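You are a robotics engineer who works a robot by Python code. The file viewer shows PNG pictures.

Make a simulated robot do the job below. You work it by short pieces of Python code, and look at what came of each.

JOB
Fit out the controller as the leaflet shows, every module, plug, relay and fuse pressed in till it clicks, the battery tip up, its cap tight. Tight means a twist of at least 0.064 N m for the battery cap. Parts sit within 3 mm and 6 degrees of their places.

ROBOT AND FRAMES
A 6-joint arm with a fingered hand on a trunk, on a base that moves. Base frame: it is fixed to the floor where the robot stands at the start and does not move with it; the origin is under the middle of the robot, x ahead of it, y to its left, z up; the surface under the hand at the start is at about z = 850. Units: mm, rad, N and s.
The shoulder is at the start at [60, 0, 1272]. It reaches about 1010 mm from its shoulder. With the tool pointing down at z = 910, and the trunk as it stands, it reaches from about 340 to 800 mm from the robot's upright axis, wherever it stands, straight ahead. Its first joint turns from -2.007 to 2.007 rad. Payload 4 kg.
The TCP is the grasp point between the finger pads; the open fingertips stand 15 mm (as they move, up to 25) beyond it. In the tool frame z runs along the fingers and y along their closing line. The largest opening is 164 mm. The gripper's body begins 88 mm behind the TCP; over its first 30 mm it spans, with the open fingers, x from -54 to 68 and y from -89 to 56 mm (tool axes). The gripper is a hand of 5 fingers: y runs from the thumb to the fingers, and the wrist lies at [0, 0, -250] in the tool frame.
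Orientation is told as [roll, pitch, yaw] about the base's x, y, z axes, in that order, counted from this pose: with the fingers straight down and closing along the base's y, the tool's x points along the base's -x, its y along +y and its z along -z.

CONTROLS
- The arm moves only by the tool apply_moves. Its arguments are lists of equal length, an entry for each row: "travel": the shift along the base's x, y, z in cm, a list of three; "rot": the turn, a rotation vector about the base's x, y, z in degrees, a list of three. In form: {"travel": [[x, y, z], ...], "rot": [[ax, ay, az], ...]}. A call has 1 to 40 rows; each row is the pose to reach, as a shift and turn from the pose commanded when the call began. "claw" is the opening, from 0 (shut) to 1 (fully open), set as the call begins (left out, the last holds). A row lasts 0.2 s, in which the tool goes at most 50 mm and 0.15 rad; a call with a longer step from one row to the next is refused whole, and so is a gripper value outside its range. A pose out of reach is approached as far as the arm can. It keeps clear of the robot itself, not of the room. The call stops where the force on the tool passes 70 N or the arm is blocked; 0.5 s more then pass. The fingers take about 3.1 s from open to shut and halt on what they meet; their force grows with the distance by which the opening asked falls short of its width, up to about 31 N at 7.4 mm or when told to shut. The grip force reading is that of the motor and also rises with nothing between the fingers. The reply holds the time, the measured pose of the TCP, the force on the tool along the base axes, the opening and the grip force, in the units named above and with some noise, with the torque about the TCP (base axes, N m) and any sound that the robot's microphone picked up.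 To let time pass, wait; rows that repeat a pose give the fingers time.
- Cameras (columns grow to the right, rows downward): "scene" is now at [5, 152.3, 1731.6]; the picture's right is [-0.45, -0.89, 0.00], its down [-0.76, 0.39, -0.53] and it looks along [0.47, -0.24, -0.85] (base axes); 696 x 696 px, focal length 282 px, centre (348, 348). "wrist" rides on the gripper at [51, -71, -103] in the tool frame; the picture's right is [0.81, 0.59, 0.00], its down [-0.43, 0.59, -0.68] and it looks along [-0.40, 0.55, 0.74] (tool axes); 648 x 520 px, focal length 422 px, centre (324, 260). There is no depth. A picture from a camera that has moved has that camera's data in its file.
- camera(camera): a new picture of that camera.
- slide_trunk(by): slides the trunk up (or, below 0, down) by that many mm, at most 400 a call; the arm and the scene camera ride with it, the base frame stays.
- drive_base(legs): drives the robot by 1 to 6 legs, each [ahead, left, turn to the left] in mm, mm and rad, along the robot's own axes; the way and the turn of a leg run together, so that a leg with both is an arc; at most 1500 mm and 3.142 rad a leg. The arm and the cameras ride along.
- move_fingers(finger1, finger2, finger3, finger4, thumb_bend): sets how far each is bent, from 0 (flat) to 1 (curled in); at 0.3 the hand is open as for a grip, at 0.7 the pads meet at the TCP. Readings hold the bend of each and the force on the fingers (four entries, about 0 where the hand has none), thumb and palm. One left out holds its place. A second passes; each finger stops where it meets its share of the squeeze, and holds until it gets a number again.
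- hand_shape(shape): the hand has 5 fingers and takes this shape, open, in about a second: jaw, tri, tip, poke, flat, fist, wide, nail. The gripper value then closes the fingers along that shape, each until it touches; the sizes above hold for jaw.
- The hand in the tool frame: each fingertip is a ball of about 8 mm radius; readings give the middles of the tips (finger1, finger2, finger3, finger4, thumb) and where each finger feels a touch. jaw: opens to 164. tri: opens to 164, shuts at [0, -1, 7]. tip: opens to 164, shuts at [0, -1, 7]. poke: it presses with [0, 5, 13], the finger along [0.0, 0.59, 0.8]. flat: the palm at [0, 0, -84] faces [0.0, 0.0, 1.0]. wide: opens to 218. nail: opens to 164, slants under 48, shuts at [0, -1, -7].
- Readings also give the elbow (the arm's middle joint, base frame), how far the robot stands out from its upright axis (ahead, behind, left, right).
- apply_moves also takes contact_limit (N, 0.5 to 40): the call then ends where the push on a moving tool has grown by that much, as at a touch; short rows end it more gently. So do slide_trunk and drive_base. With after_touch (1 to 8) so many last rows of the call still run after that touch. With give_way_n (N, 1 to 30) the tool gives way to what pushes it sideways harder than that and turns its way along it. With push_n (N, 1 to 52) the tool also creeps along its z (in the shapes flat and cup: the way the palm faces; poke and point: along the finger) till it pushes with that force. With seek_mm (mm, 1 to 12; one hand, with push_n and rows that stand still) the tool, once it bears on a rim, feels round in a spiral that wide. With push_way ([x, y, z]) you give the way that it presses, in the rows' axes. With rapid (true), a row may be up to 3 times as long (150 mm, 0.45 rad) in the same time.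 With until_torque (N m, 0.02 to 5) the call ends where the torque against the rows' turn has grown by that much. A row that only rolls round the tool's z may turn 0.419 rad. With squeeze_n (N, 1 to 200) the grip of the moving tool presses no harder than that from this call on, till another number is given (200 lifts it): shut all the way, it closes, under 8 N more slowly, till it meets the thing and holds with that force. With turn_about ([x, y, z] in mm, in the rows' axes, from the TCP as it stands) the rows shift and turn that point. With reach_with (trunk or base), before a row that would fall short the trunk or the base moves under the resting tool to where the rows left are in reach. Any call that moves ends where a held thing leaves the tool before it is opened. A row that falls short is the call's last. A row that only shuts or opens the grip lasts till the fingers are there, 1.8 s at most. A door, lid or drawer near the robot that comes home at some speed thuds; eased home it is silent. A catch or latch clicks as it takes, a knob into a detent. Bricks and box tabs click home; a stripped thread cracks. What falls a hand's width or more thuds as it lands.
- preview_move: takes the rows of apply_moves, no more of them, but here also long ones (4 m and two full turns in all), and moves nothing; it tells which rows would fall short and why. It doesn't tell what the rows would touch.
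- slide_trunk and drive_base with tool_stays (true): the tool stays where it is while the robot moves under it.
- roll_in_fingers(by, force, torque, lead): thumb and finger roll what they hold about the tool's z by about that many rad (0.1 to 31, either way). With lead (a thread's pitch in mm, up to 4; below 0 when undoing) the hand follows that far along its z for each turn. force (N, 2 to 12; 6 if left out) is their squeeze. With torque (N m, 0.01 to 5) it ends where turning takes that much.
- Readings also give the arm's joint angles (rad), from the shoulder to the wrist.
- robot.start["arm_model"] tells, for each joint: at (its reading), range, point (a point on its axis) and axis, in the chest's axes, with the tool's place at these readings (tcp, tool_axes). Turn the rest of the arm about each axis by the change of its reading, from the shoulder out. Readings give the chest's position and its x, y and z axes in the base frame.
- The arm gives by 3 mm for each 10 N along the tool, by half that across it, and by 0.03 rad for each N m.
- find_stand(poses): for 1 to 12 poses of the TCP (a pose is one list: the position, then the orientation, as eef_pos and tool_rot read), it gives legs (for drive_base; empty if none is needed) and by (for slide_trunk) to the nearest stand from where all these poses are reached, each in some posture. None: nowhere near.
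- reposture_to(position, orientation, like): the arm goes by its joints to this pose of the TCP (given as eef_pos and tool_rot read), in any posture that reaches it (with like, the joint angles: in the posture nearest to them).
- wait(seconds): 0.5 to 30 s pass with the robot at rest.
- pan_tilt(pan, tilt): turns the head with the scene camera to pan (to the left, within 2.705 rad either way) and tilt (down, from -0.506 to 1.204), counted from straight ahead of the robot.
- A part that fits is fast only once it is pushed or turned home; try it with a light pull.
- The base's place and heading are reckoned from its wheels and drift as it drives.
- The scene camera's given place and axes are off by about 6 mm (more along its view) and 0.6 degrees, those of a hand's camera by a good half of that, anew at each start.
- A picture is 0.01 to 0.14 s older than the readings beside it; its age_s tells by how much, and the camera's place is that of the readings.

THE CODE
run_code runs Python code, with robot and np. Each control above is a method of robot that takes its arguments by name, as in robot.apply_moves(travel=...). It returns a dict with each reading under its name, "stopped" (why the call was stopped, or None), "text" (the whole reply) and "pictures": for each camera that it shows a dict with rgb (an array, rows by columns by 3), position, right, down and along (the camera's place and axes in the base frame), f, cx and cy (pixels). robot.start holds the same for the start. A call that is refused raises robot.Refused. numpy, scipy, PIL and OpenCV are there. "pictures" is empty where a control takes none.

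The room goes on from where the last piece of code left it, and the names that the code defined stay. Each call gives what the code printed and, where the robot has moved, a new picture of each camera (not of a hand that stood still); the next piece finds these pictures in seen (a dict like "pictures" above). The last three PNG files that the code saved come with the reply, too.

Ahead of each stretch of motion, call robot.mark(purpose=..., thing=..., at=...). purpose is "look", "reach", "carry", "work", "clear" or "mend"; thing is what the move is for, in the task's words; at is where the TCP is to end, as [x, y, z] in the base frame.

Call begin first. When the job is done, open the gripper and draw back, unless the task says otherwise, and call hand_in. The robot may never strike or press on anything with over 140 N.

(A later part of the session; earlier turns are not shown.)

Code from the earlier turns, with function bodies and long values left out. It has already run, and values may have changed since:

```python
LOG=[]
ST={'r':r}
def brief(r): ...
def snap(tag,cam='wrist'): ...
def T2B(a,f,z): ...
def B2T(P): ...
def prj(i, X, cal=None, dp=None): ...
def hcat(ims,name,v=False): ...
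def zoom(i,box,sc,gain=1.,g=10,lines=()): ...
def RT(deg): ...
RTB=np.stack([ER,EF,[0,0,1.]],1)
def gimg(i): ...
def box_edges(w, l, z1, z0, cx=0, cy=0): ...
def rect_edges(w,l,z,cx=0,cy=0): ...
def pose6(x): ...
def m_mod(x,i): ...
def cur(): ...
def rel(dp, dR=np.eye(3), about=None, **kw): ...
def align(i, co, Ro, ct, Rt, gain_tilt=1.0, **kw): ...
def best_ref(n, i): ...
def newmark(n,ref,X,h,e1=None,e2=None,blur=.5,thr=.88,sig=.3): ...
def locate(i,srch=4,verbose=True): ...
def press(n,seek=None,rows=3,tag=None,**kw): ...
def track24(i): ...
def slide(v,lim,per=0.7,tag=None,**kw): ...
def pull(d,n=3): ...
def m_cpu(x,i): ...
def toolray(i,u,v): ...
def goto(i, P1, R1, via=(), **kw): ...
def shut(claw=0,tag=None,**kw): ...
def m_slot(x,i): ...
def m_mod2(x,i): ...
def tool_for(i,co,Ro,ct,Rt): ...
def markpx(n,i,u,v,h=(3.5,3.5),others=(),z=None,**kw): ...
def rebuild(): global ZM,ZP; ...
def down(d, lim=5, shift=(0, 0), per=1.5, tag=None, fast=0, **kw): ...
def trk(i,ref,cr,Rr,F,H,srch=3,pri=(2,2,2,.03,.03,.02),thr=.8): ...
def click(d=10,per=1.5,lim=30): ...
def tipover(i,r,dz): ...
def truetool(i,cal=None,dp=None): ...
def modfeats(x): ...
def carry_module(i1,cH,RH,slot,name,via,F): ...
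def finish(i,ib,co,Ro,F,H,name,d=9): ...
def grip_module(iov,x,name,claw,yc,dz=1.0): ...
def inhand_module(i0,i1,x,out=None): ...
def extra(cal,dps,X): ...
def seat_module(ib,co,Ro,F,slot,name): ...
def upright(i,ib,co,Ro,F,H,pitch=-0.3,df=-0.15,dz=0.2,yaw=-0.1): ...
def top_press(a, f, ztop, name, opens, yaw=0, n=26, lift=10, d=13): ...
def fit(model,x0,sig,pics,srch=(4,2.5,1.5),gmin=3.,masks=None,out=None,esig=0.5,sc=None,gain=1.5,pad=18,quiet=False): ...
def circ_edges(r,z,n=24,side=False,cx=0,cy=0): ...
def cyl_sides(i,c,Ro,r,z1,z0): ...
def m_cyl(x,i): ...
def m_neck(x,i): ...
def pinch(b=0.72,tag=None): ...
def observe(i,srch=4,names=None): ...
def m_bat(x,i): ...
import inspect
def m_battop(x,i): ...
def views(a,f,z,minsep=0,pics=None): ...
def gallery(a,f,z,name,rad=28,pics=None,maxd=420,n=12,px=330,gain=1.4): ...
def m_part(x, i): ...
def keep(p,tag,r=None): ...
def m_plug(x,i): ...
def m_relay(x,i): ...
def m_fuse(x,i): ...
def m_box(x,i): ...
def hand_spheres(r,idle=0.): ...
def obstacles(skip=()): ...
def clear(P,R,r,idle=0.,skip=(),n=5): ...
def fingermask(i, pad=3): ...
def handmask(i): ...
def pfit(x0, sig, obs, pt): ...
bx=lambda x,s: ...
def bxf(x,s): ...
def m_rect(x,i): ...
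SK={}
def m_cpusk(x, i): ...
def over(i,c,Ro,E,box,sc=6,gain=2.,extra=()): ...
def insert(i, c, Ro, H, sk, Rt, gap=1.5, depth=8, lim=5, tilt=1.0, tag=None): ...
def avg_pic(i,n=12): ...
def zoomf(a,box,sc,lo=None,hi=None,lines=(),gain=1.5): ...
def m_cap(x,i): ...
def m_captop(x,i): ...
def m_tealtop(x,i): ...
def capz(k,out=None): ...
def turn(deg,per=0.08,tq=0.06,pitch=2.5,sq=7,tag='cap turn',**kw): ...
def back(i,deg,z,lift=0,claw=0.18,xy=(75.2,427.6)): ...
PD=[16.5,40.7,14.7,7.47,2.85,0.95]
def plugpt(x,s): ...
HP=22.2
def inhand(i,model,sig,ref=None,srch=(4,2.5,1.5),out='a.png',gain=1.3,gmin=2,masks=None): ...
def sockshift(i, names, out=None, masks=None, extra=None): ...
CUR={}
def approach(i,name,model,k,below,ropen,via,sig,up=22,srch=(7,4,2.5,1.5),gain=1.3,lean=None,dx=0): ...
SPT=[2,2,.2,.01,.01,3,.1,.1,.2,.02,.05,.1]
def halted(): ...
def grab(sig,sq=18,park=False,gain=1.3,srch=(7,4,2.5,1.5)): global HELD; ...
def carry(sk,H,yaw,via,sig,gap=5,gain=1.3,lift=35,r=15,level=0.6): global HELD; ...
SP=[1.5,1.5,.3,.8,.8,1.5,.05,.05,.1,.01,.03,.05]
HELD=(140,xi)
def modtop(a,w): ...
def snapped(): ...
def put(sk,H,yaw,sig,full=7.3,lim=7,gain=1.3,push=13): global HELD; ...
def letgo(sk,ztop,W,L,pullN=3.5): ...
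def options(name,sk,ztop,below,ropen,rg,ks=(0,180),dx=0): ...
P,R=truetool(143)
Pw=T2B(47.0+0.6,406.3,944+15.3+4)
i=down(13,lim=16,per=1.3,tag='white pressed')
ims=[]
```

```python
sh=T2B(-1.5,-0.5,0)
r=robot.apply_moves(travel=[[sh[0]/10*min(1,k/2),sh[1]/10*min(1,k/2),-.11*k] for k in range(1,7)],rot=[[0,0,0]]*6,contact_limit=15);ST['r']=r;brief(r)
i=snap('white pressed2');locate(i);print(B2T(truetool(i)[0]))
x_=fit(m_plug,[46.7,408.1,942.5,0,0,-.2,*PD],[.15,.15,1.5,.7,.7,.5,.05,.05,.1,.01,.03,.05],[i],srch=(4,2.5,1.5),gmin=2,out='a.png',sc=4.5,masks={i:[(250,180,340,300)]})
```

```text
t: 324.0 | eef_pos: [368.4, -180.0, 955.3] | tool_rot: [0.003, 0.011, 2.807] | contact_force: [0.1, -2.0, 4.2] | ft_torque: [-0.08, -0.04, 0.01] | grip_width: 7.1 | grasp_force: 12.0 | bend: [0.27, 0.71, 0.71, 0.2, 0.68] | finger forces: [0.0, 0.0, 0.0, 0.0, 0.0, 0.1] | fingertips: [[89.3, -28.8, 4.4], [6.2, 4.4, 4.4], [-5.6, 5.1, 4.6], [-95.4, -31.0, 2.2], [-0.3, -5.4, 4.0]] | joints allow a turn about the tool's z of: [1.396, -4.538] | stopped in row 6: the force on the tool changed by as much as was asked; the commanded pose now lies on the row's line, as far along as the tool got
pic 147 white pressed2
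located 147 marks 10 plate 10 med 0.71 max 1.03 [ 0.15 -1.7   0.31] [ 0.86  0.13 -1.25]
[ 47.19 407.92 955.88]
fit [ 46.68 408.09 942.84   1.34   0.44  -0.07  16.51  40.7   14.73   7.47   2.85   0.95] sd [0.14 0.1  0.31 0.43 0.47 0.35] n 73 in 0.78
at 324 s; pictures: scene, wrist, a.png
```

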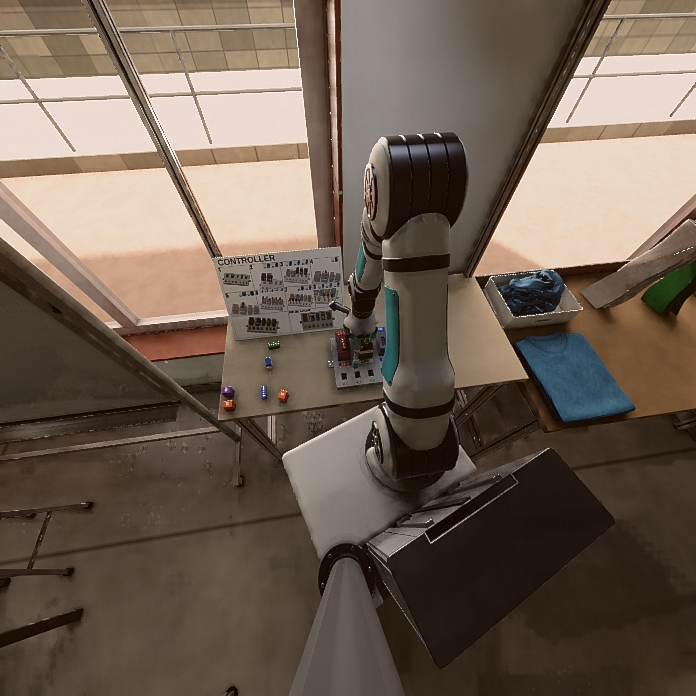

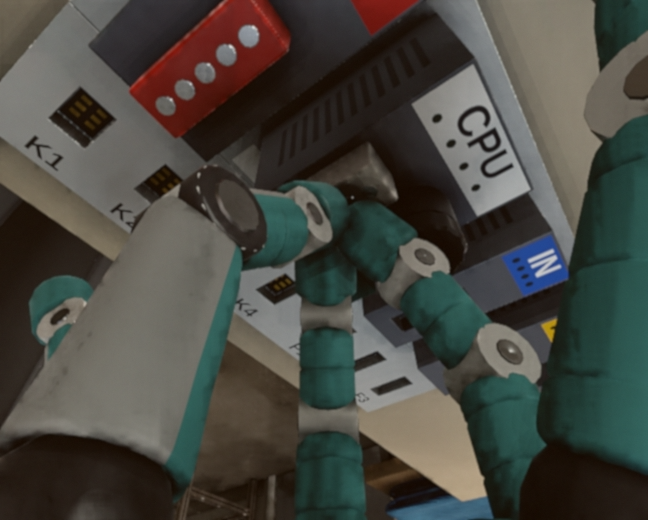

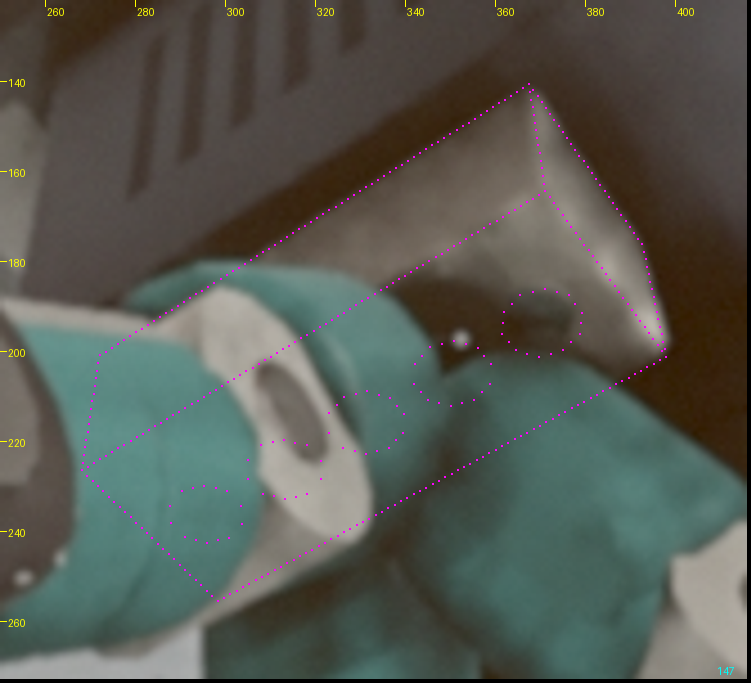

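```python
P,R=truetool(147)
i=approach(147,'blue plug',m_plug,180,4.2,21.8,[(P+[0,0,20],R),(T2B(10,398,985),RT(-180)),(T2B(-255,312,968),RT(-178))],SPT)
```

```text
clear [(1.9, 'blue plug', 54), (6.9, 'orange3', 126), (9.1, 'table', 54), (37.8, 'blue fuse', 190), (39.5, 'orange1', -90)]
t: 326.9 | eef_pos: [378.7, 176.0, 895.1] | tool_rot: [-0.001, -0.011, 2.849] | contact_force: [0.5, 0.3, -0.2] | ft_torque: [-0.01, 0.01, 0.02] | grip_width: 28.1 | grasp_force: 0.1 | bend: [0.0, 0.63, 0.63, 0.0, 0.63] | finger forces: [0.1, 0.1, 0.1, 0.0, 0.0, 0.1] | fingertips: [[112.9, -36.3, -11.2], [12.5, 18.3, 7.3], [-13.2, 17.3, 6.8], [-112.6, -37.2, -10.8], [0.1, -22.2, 5.3]] | joints allow a turn about the tool's z of: [0.698, -5.236]
pic 148 over blue plug
located 148 no marks
[-289.86  302.21  872.4     0.      0.      2.47] 
 [-289.04  302.46  872.57    0.     -0.      2.52] [16.52 40.8  14.76  7.47  2.85  1.  ]
at 327 s; pictures: scene, wrist, a.png
```

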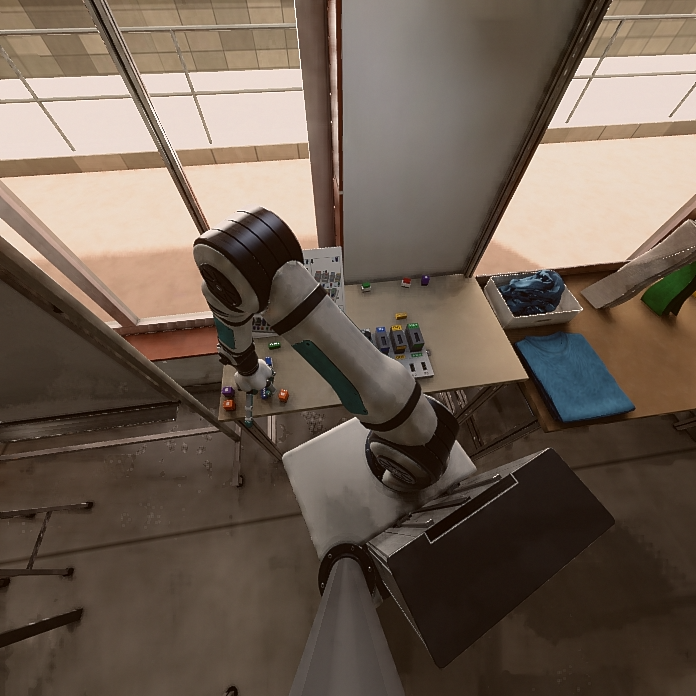

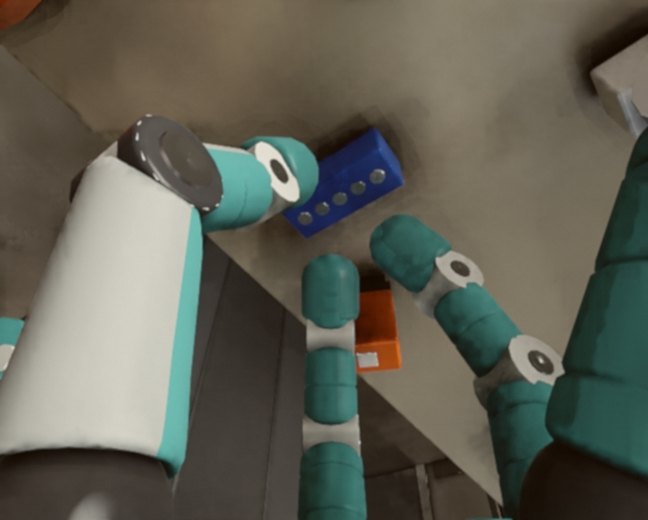

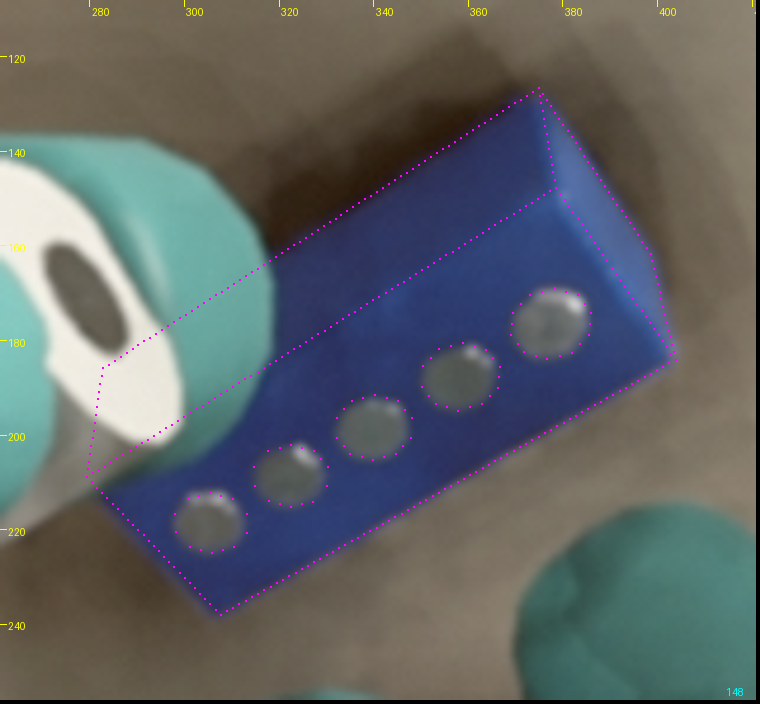

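```python
i=grab(SP)
if i: i=carry(SK['blue'],HP,0,[(T2B(-255,312,955),RT(-178)),(T2B(-60,365,987),RT(-180)),(T2B(110,402,988),RT(-180))],SP,level=0)
```

```text
pic 149 blue plug down
t: 330.0 | eef_pos: [380.7, 173.2, 875.2] | tool_rot: [-0.006, 0.0, 2.851] | contact_force: [0.4, 0.6, 0.4] | mean force: [-0.15, 0.04, 0.26] | ft_torque: [0.01, -0.02, 0.0] | grip_width: 17.0 | grasp_force: 18.5 | bend: [0.15, 0.68, 0.68, 0.15, 0.65] | finger forces: [0.1, 9.3, 8.4, 0.0, 16.9, 0.0] | fingertips: [[101.9, -33.3, -1.2], [6.5, 12.3, 6.1], [-7.8, 12.1, 4.9], [-101.7, -33.9, -1.8], [0.0, -15.2, 6.4]] | touch: [-, [7.4, 6.5, 5.5], [-6.7, 7.0, 5.2], -, [-0.1, -10.5, 5.9]] | joints allow a turn about the tool's z of: [0.524, -5.411]
pic 150 blue plug held
stood [-289.86  301.9   872.58    0.     -0.      3.06] 
held  [-289.89  301.29  872.81   -0.07   -0.35    3.71] in tool [-0.5  -0.92  2.55]
clear seated [(1.2, 'IN', 54), (9.2, 'cap', -90), (9.8, 'teal', -90), (16.1, 'CPU', -90)]
t: 333.8 | eef_pos: [343.1, -259.2, 954.2] | tool_rot: [-0.004, 0.006, 2.79] | contact_force: [0.1, 0.8, -0.5] | ft_torque: [-0.01, -0.01, 0.03] | grip_width: 17.1 | grasp_force: 18.2 | bend: [0.26, 0.68, 0.68, 0.27, 0.65] | finger forces: [0.0, 10.3, 9.7, 0.0, 20.0, 0.1] | fingertips: [[90.2, -29.4, 4.9], [7.4, 10.6, 6.5], [-8.8, 11.5, 6.0], [-89.0, -28.6, 4.2], [-0.7, -16.0, 5.3]] | touch: [-, [7.6, 6.0, 5.9], [-8.4, 6.7, 6.3], -, [0.0, -10.7, 6.4]] | joints allow a turn about the tool's z of: [1.571, -4.363]
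pic 151 blue plug over
located 151 marks 11 plate 11 med 0.29 max 2.97 [-1.01  0.73  0.72] [ 1.05  0.86 -0.91]
rigid [130.88 409.35 952.37   0.34  -0.26   0.25] 
fit   [130.02 409.85 952.68   0.56  -0.02   0.66]
foot [130.02 410.07 930.48] socket [129.82 407.4  926.58]
at 334 s; pictures: scene, wrist, a.png, b.png
```

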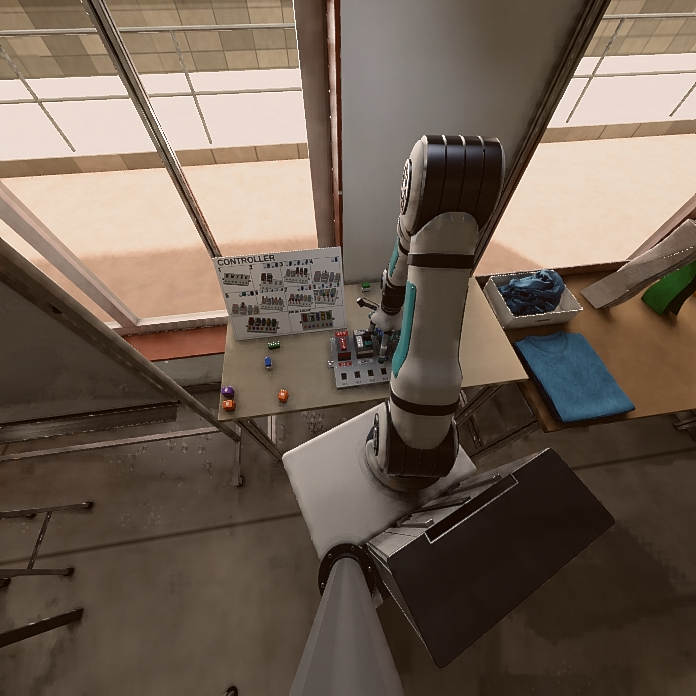

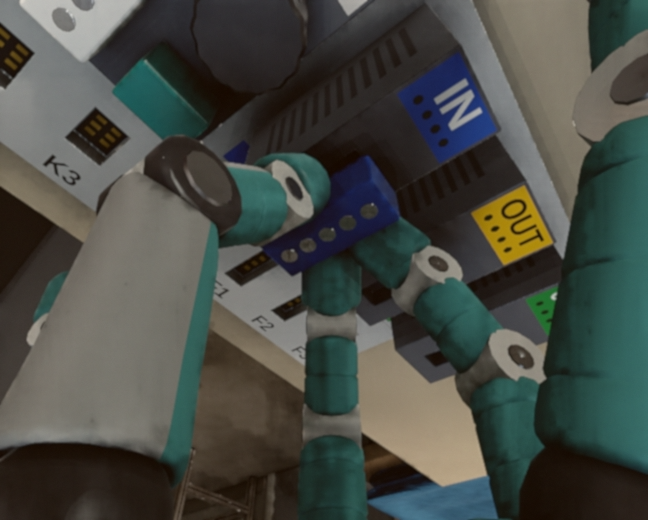

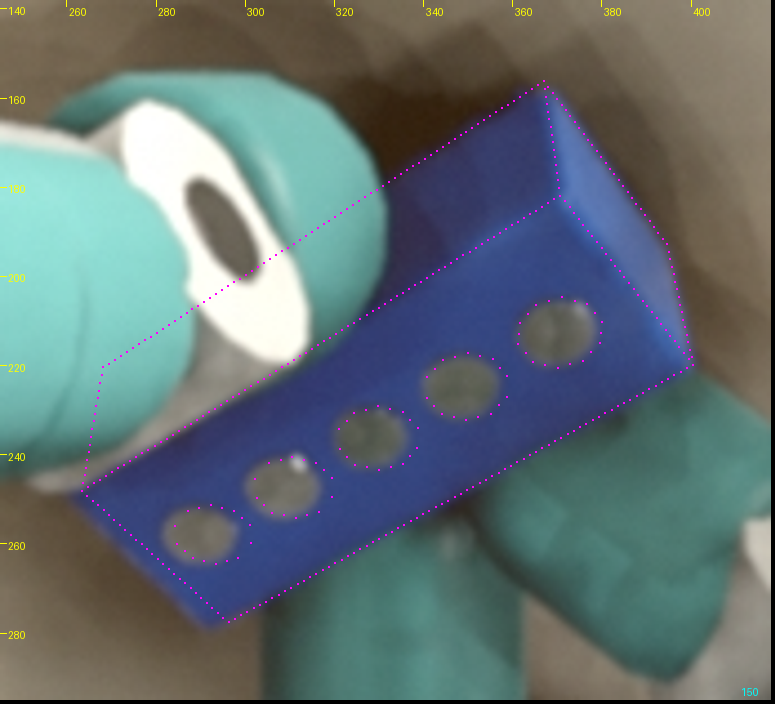

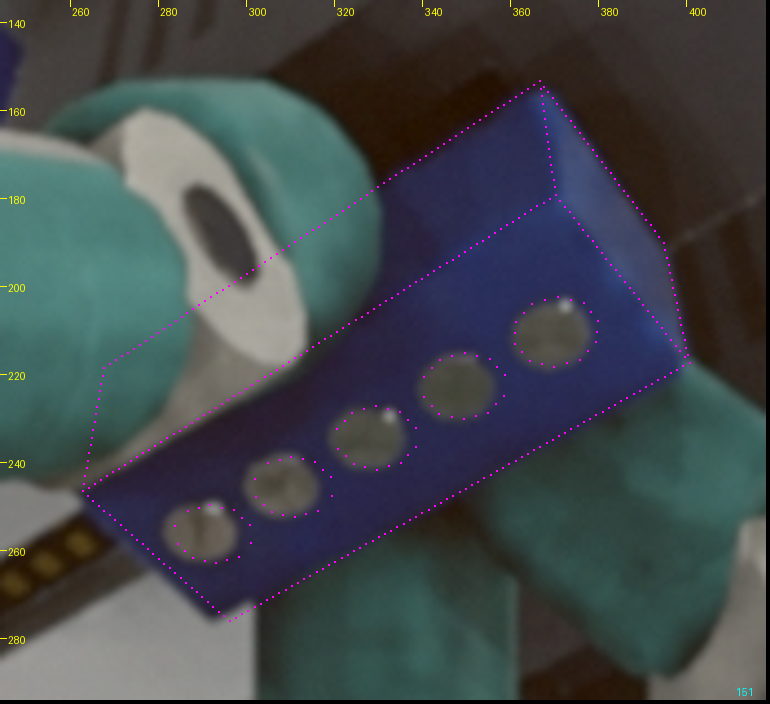

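```python
SP=[1.5,1.5,.3,.8,.8,1.5,.1,.25,.1,.01,.1,.1]
x0=HELD[1].copy();x0[1]-=.6;x0[7]=41
xi=fit(m_plug,x0,SP,[151],srch=(3,2,2,1.5,1.5),gmin=2,out='a.png',gain=1.3);HELD=(151,xi);c,Ro=pose6(xi);print('foot',B2T(c-Ro[:,2]*HP))
A=avg_pic(151,8)
L=[[prj(151,T2B(*SK[n][:3])+RTB@e[0]),prj(151,T2B(*SK[n][:3])+RTB@e[1])] for n in ('blue','yellow','green') for e in rect_edges(12.4,36.3,0)]
hcat([zoomf(A,(300,120,470,380),3.6,hi=60),zoomf(A,(300,120,470,380),3.6,hi=60,lines=L)],'b.png')
```

```text
fit [129.81 409.58 953.06   0.39   0.16   0.52  16.57  41.52  14.86   7.47   2.86   0.98] sd [0.17 0.12 0.25 0.3  0.47 0.28] n 143 in 0.85
foot [129.74 409.74 930.86]
at 334 s; pictures: a.png, b.png
```

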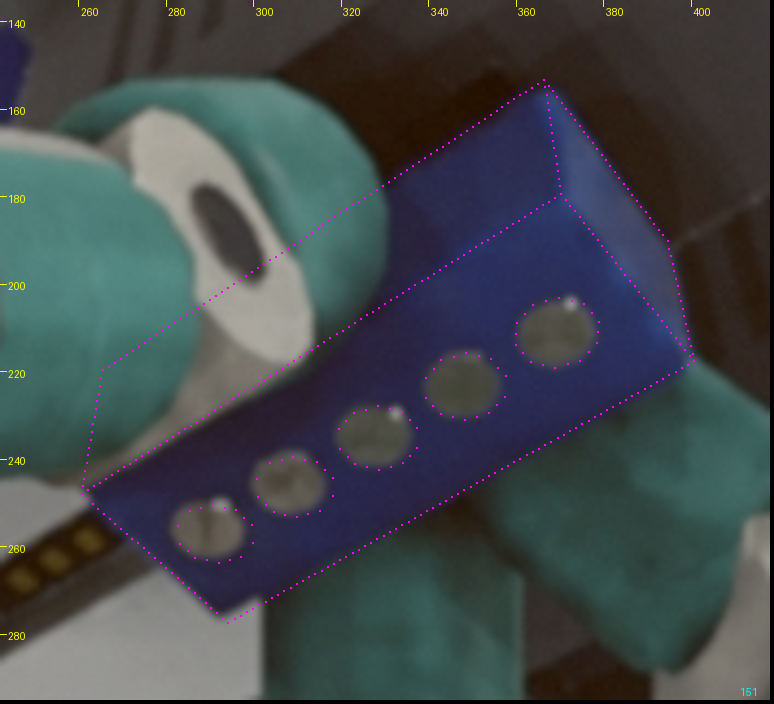

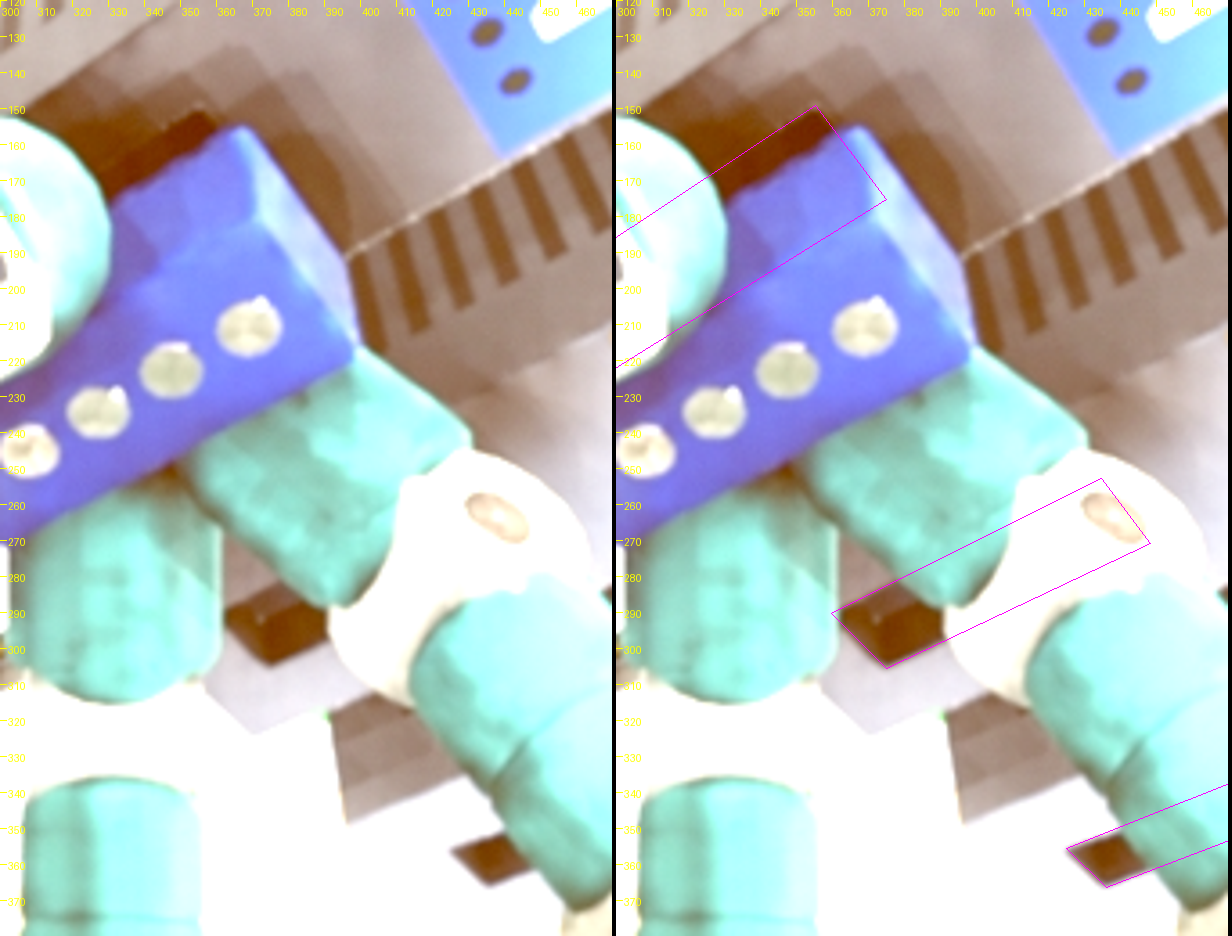

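```python
i=put(SK['blue'][:3]+[0.1,0.1,0.2],HP,0.1,SP,full=8,lim=13)
```

```text
shift [ 0.11 -2.09 -2.57] rot [-0.39 -0.16 -0.42]
t: 336.3 | eef_pos: [340.1, -258.8, 943.3] | tool_rot: [-0.005, -0.001, 2.783] | contact_force: [-1.5, -0.8, 8.3] | ft_torque: [0.0, -0.01, 0.01] | grip_width: 17.6 | grasp_force: 18.3 | bend: [0.26, 0.68, 0.68, 0.27, 0.65] | finger forces: [0.1, 12.1, 10.7, 0.1, 20.8, 0.0] | fingertips: [[90.2, -29.4, 4.9], [7.4, 10.6, 6.5], [-9.2, 11.3, 5.5], [-89.0, -28.6, 4.2], [-0.7, -16.0, 5.3]] | touch: [-, [8.1, 5.9, 6.0], [-8.4, 5.8, 6.2], -, [0.3, -11.3, 5.7]] | joints allow a turn about the tool's z of: [1.571, -4.363]
pic 152 blue plug in
located 152 marks 10 plate 10 med 0.31 max 1.35 [-0.62 -0.57  0.15] [ 0.97  2.67 -3.49]
foot if rigid [129.37 407.64 920.4 ] depth 6.4
t: 337.8 | eef_pos: [340.8, -258.9, 941.9] | tool_rot: [-0.005, 0.001, 2.782] | contact_force: [-1.7, 0.2, 16.7] | ft_torque: [0.05, -0.04, -0.02] | grip_width: 18.2 | grasp_force: 18.5 | bend: [0.26, 0.68, 0.68, 0.27, 0.65] | finger forces: [0.0, 15.3, 10.7, 0.1, 25.2, 0.0] | fingertips: [[90.2, -29.4, 4.9], [8.9, 11.1, 4.1], [-8.1, 10.8, 4.7], [-89.0, -28.6, 4.2], [-0.7, -16.0, 5.3]] | touch: [-, [8.1, 7.1, 6.7], [-8.1, 6.0, 5.9], -, [0.1, -11.7, 7.0]] | joints allow a turn about the tool's z of: [1.571, -4.363] | heard: snap
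pic 153 blue plug click
located 153 marks 10 plate 10 med 0.32 max 1.90 [-0.53  0.22  0.38] [-0.84  1.26 -1.87]
rigid [129.69 407.59 940.45   0.15   0.14   0.08] 
fit   [129.8  407.15 941.25   0.15  -1.39  -0.93]
foot [130.34 407.2  919.06] socket [129.92 407.5  926.78] snap True
at 338 s; pictures: scene, wrist, b.png
```

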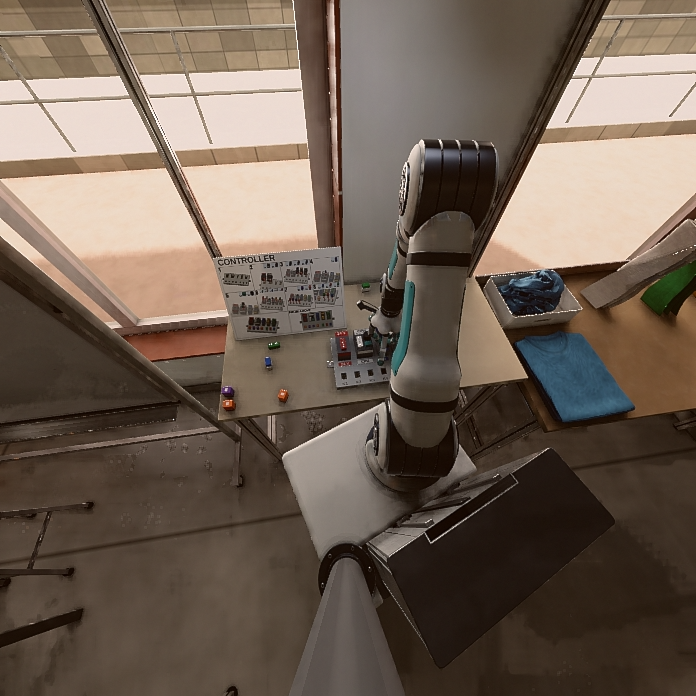

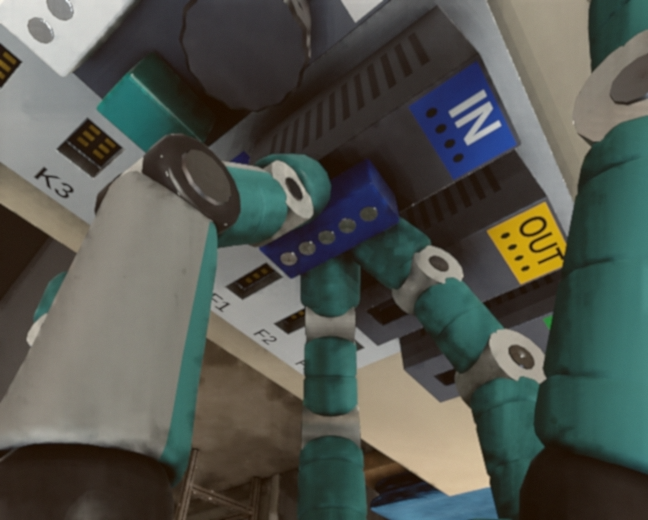

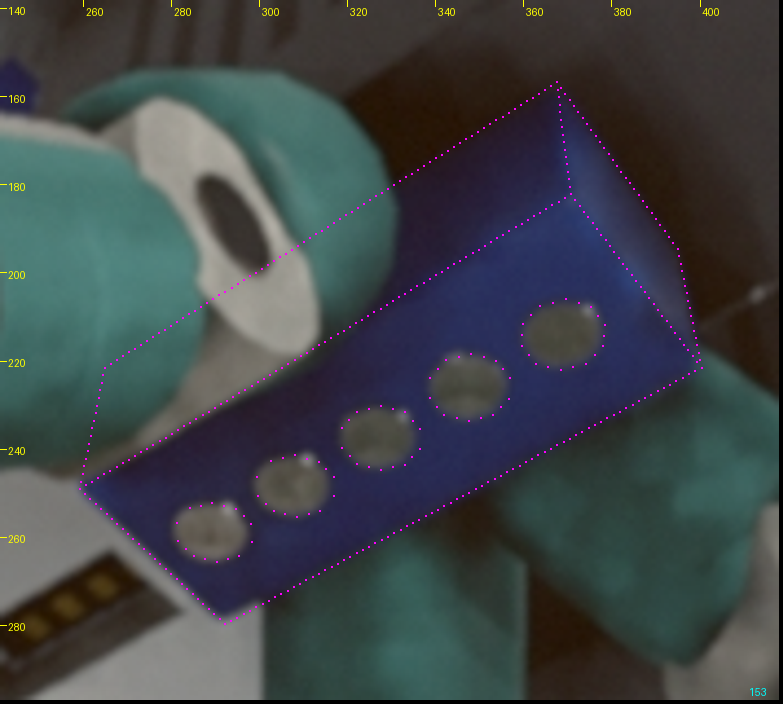

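```python
i=letgo(SK['blue'],941.6,16.5,40.7)
if i:
    P,R=truetool(i)
    i=approach(i,'yellow plug',m_plug,180,4.2,21.8,[(P+[0,0,25],R),(T2B(160,440,983),RT(-160)),(T2B(228,538,970),RT(-96))],SPT)
```

```text
t: 338.9 | eef_pos: [342.0, -257.5, 942.6] | tool_rot: [-0.005, -0.003, 2.783] | contact_force: [-0.1, -0.2, -0.4] | mean force: [-0.9, -0.37, -1.86] | ft_torque: [-0.01, -0.02, 0.02] | grip_width: 18.2 | grasp_force: 17.9 | bend: [0.26, 0.68, 0.68, 0.27, 0.65] | finger forces: [0.0, 9.5, 8.9, 0.0, 16.7, 0.1] | fingertips: [[90.2, -29.4, 4.9], [6.4, 11.5, 5.5], [-6.5, 12.5, 5.1], [-89.0, -28.6, 4.2], [0.0, -15.4, 6.7]] | touch: [-, [7.1, 6.7, 6.6], [-7.8, 7.2, 5.1], -, [0.2, -10.8, 4.9]] | joints allow a turn about the tool's z of: [1.571, -4.363]
HOLDS [-0.9, -0.37, -1.86]
t: 340.4 | eef_pos: [339.9, -257.8, 943.0] | tool_rot: [-0.005, -0.003, 2.783] | contact_force: [0.4, -0.7, -0.5] | mean force: [-0.33, -0.41, -0.46] | ft_torque: [-0.02, 0.0, 0.04] | grip_width: 27.7 | grasp_force: 0.0 | bend: [0.14, 0.64, 0.64, 0.14, 0.63] | finger forces: [0.1, 0.0, 0.0, 0.0, 0.0, 0.0] | fingertips: [[103.9, -34.3, -1.1], [12.6, 16.7, 5.9], [-12.1, 16.7, 6.6], [-103.8, -34.8, -3.9], [0.2, -21.2, 5.9]] | joints allow a turn about the tool's z of: [1.571, -4.363]
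pic 154 blue plug released
located 154 marks 5 plate 5 med 0.52 max 2.07 [ 0.7  -0.32  1.62] [ 0.74 -0.13 -1.21]
seated [129.44 407.48 941.61  -0.89  -2.34  -0.62]
clear [(1.9, 'yellow plug', 54), (9.1, 'table', 54), (22.8, '010', -90), (28.0, 'plate', 190), (38.0, 'OUT', -90)]
t: 344.3 | eef_pos: [443.2, -408.6, 895.5] | tool_rot: [0.0, 0.002, -1.875] | contact_force: [-0.1, 0.2, -0.6] | ft_torque: [0.01, 0.02, 0.04] | grip_width: 28.5 | grasp_force: 0.0 | bend: [0.0, 0.63, 0.64, 0.0, 0.63] | finger forces: [0.1, 0.0, 0.0, 0.1, 0.0, 0.0] | fingertips: [[112.2, -36.2, -10.4], [12.9, 18.2, 5.3], [-12.1, 16.7, 6.6], [-110.5, -35.6, -9.4], [0.2, -21.2, 5.9]] | joints allow a turn about the tool's z of: [3.316, -2.618]
pic 155 over yellow plug
located 155 no marks
[238.73 553.46 872.4    0.     0.    91.86] 
 [238.99 551.58 872.55   0.    -0.    91.33] [16.43 40.83 14.55  7.47  2.87  1.05]
at 344 s; pictures: scene, wrist, c.png, a.png
```

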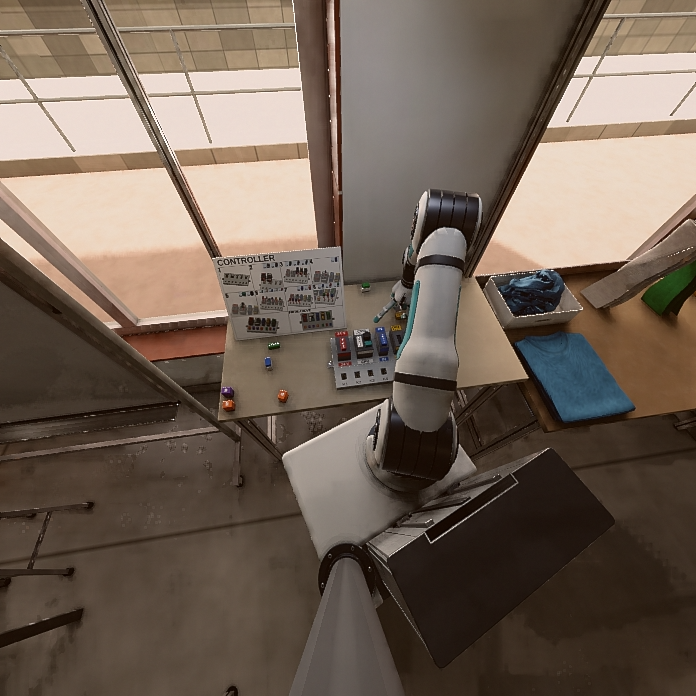

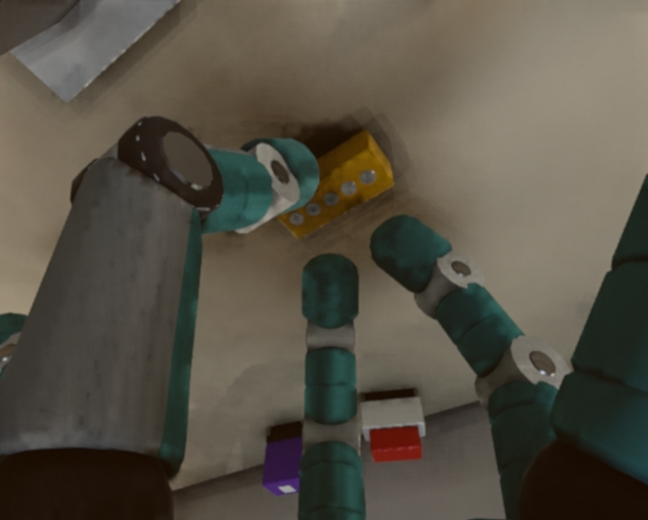

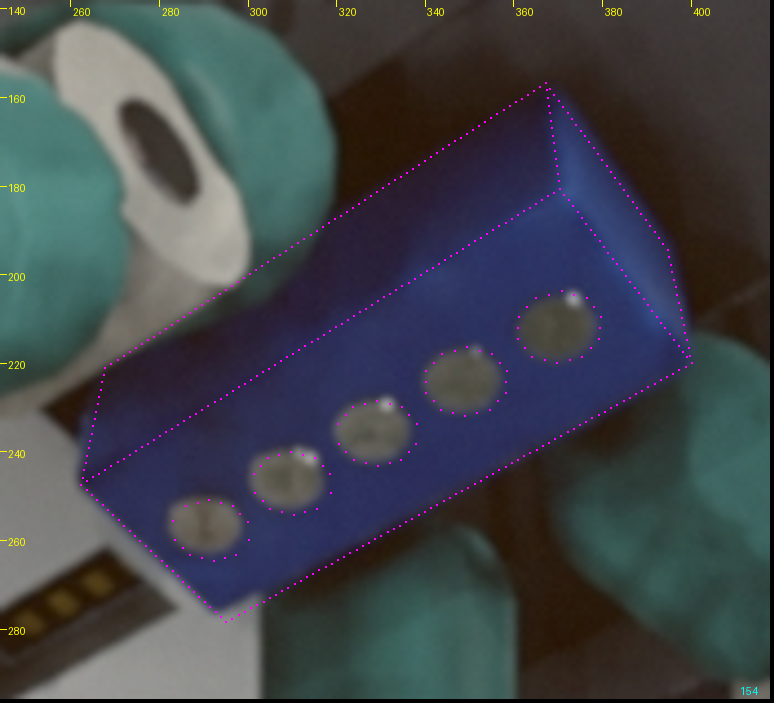

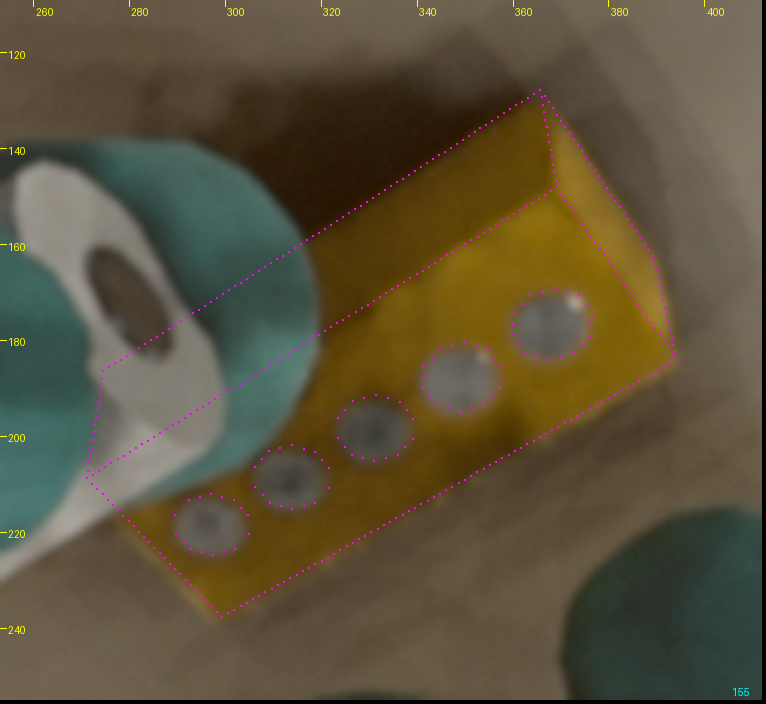

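```python
i=grab(SP,srch=(7,4,3,2,1.5,1.5))
if i: i=carry(SK['yellow'],HP,0.1,[(T2B(236,545,960),RT(-92)),(T2B(205,455,982),RT(-160))],SP,level=0)
def socks(i,names,box,sc=3.6,hi=60,out='c.png',n=6):
    A=avg_pic(i,n);L=[[prj(i,T2B(*SK[k][:3])+RTB@e[0]),prj(i,T2B(*SK[k][:3])+RTB@e[1])] for k in names for e in rect_edges(SK[k][6],SK[k][7],0)]
    hcat([zoomf(A,box,sc,hi=hi),zoomf(A,box,sc,hi=hi,lines=L)],out)
socks(i,('yellow','green'),(300,120,470,330))
```

```text
pic 156 yellow plug down
t: 347.3 | eef_pos: [443.5, -408.2, 875.7] | tool_rot: [0.0, 0.001, -1.883] | contact_force: [0.1, 0.0, 0.7] | mean force: [-0.01, -0.13, 0.1] | ft_torque: [-0.01, 0.0, 0.0] | grip_width: 18.4 | grasp_force: 17.9 | bend: [0.09, 0.67, 0.67, 0.07, 0.66] | finger forces: [0.0, 5.8, 5.0, 0.1, 10.8, 0.0] | fingertips: [[109.3, -36.3, -8.0], [7.2, 12.1, 5.7], [-8.5, 13.4, 3.9], [-110.1, -35.7, -8.5], [-0.7, -14.6, 6.2]] | touch: [-, [8.4, 7.2, 5.7], [-8.9, 6.9, 5.8], -, [0.1, -10.3, 5.7]] | joints allow a turn about the tool's z of: [3.316, -2.618]
pic 157 yellow plug held
stood [238.84 552.32 872.55   0.    -0.    92.  ] 
held  [239.26 552.97 873.05  -0.5   -1.22  91.33] in tool [ 0.24 -1.5   2.15]
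clear seated [(1.1, 'OUT', 126), (13.1, 'blue plug seated', -90), (17.2, 'IN', -90), (18.9, '010', 126)]
t: 351.0 | eef_pos: [321.0, -310.7, 957.0] | tool_rot: [0.006, -0.004, 2.806] | contact_force: [0.1, 0.8, -0.4] | ft_torque: [0.0, 0.0, 0.02] | grip_width: 17.6 | grasp_force: 17.9 | bend: [0.27, 0.68, 0.68, 0.27, 0.66] | finger forces: [0.0, 10.1, 9.2, 0.1, 19.5, 0.0] | fingertips: [[89.1, -29.3, 4.6], [9.4, 11.5, 5.1], [-8.3, 11.3, 5.5], [-89.1, -29.2, 4.8], [-0.1, -15.4, 6.2]] | touch: [-, [8.3, 5.9, 6.1], [-8.7, 6.2, 5.2], -, [0.0, -10.6, 5.9]] | joints allow a turn about the tool's z of: [1.745, -4.189]
pic 158 yellow plug over
located 158 marks 11 plate 11 med 0.30 max 0.74 [-0.14  0.13  0.72] [-0.72  0.1   0.5 ]
rigid [186.24 407.38 954.61  -0.77  -1.38   0.09] 
fit   [185.96 407.55 954.66  -0.58  -1.25   1.7 ]
foot [186.45 407.34 932.47] socket [186.94 407.63 926.88]
at 351 s; pictures: scene, wrist, a.png, b.png, c.png
```

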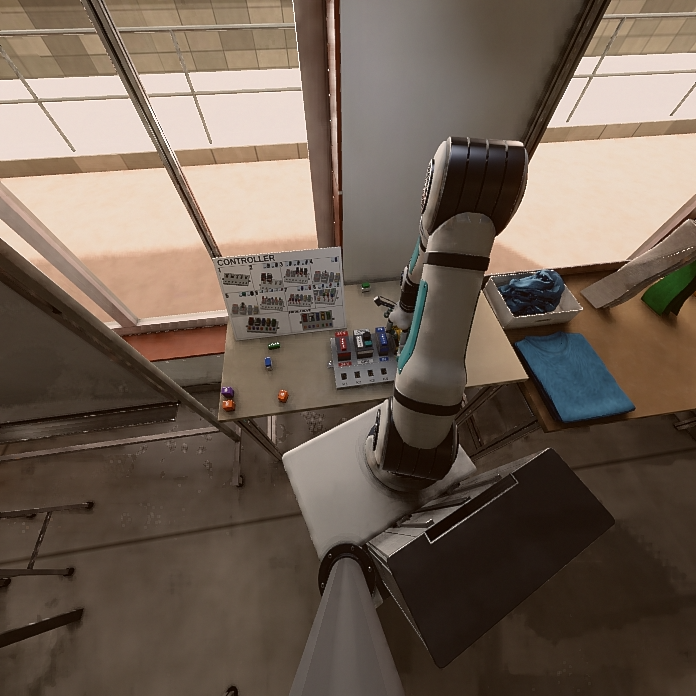

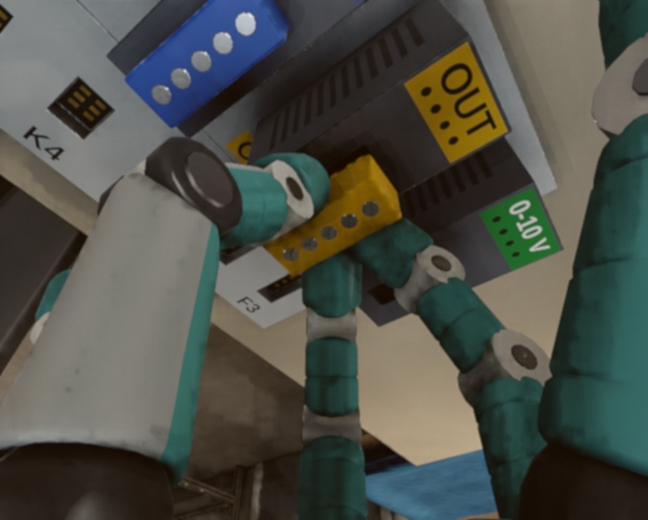

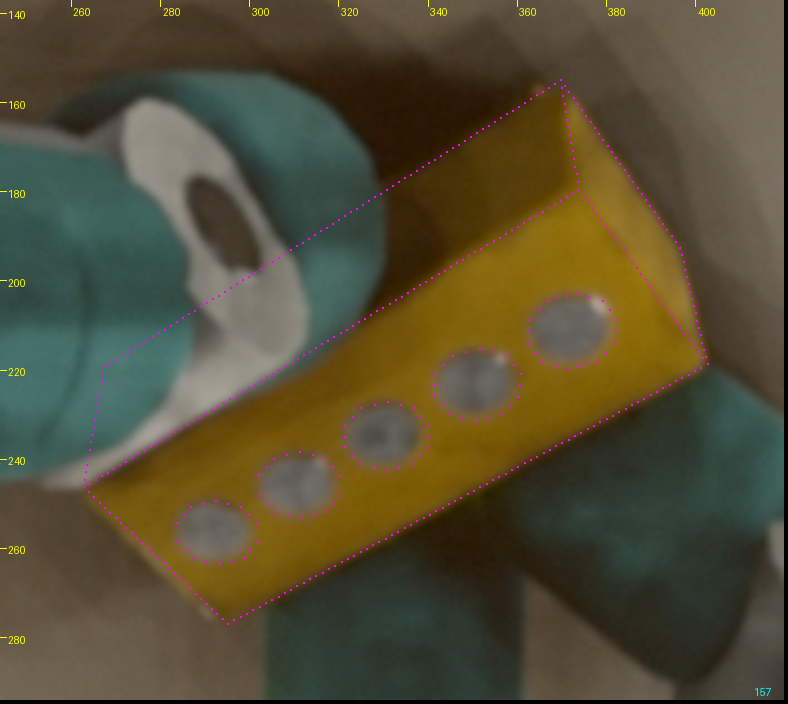

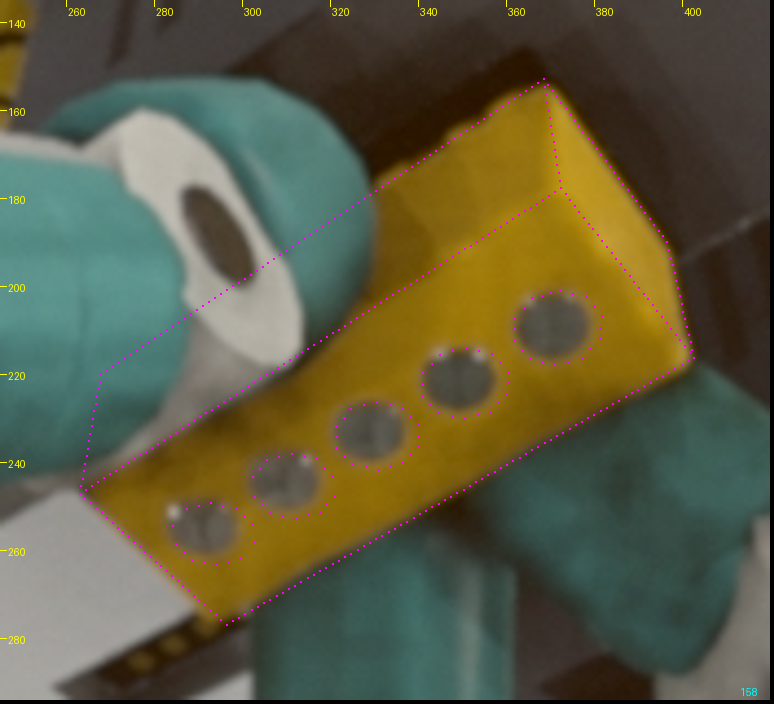

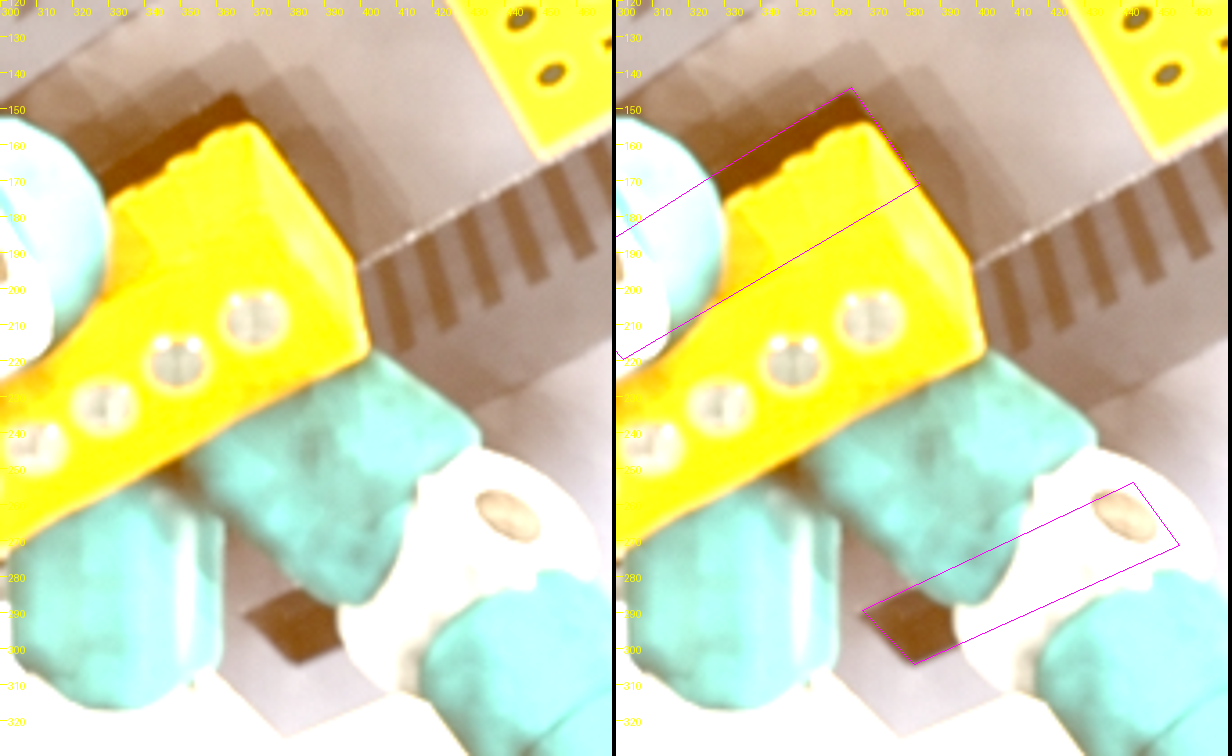

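```python
x_=HELD[1].copy();x_[1]-=.3;x_[5]=0.7;x_[3:5]*=.6;HELD=(HELD[0],x_)
src=inspect.getsource(letgo).replace('pullN=3.5','pullN=4.0').replace('0.42*','0.46*');exec(src)
i=put(SK['yellow'][:3]+[0,0,0],HP,0.1,SP,full=9.5,lim=15)
if CUR['snap']: i=letgo(SK['yellow'],941.6,16.5,40.7)
```

```text
shift [ 1.    0.34 -4.11] rot [ 0.34  0.76 -0.6 ]
t: 353.6 | eef_pos: [322.0, -311.8, 941.5] | tool_rot: [-0.007, 0.005, 2.794] | contact_force: [-1.2, -0.5, 8.8] | ft_torque: [0.04, 0.04, 0.04] | grip_width: 18.1 | grasp_force: 17.9 | bend: [0.27, 0.68, 0.68, 0.27, 0.65] | finger forces: [0.0, 11.2, 11.6, 0.0, 21.6, 0.0] | fingertips: [[89.1, -29.3, 4.6], [9.4, 11.5, 5.1], [-8.3, 11.3, 5.5], [-89.1, -29.2, 4.8], [-0.1, -15.4, 6.2]] | touch: [-, [9.1, 5.9, 4.9], [-7.6, 6.1, 4.5], -, [0.7, -11.2, 5.7]] | joints allow a turn about the tool's z of: [1.745, -4.189] | heard: snap
pic 159 yellow plug in
located 159 marks 8 plate 8 med 0.49 max 0.71 [-0.4  -0.09  0.58] [ 0.56 -0.05 -0.5 ]
foot if rigid [187.1  407.71 918.56] depth 8.3
rigid [187.07 407.65 940.76   0.17  -0.07  -0.13] 
fit   [187.01 407.66 941.35   0.22  -1.28   0.61]
foot [187.51 407.74 919.15] socket [186.94 407.63 926.88] snap True
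t: 354.7 | eef_pos: [322.0, -313.3, 944.0] | tool_rot: [-0.007, 0.003, 2.794] | contact_force: [-1.7, -0.8, -2.9] | mean force: [-1.31, -0.56, -2.43] | ft_torque: [-0.02, 0.05, 0.04] | grip_width: 17.8 | grasp_force: 17.7 | bend: [0.27, 0.67, 0.67, 0.27, 0.65] | finger forces: [0.0, 9.2, 9.7, 0.1, 18.2, 0.0] | fingertips: [[89.1, -29.3, 4.6], [8.5, 12.3, 5.9], [-9.3, 11.7, 6.5], [-89.1, -29.2, 4.8], [-0.1, -15.4, 6.2]] | touch: [-, [9.2, 5.3, 6.2], [-8.7, 6.1, 6.1], -, [-0.7, -10.9, 5.6]] | joints allow a turn about the tool's z of: [1.745, -4.189]
HOLDS [-1.31, -0.56, -2.43]
t: 356.2 | eef_pos: [321.3, -312.1, 944.8] | tool_rot: [-0.007, 0.005, 2.794] | contact_force: [0.6, -0.2, 0.1] | mean force: [-0.94, 0.03, -1.11] | ft_torque: [-0.01, -0.01, -0.01] | grip_width: 28.4 | grasp_force: 0.1 | bend: [0.12, 0.63, 0.64, 0.1, 0.63] | finger forces: [0.0, 0.0, 0.0, 0.0, 0.1, 0.0] | fingertips: [[106.5, -34.9, -6.1], [13.2, 16.8, 5.1], [-13.4, 16.9, 6.5], [-107.9, -35.3, -6.9], [0.3, -22.0, 6.5]] | joints allow a turn about the tool's z of: [1.745, -4.189]
pic 160 yellow plug released
located 160 marks 7 plate 7 med 0.60 max 1.03 [-0.3   0.17  0.86] [ 0.79  0.78 -0.07]
seated [186.57 407.91 942.04   0.05  -2.04   0.57]
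at 356 s; pictures: scene, wrist, b.png, c.png
```

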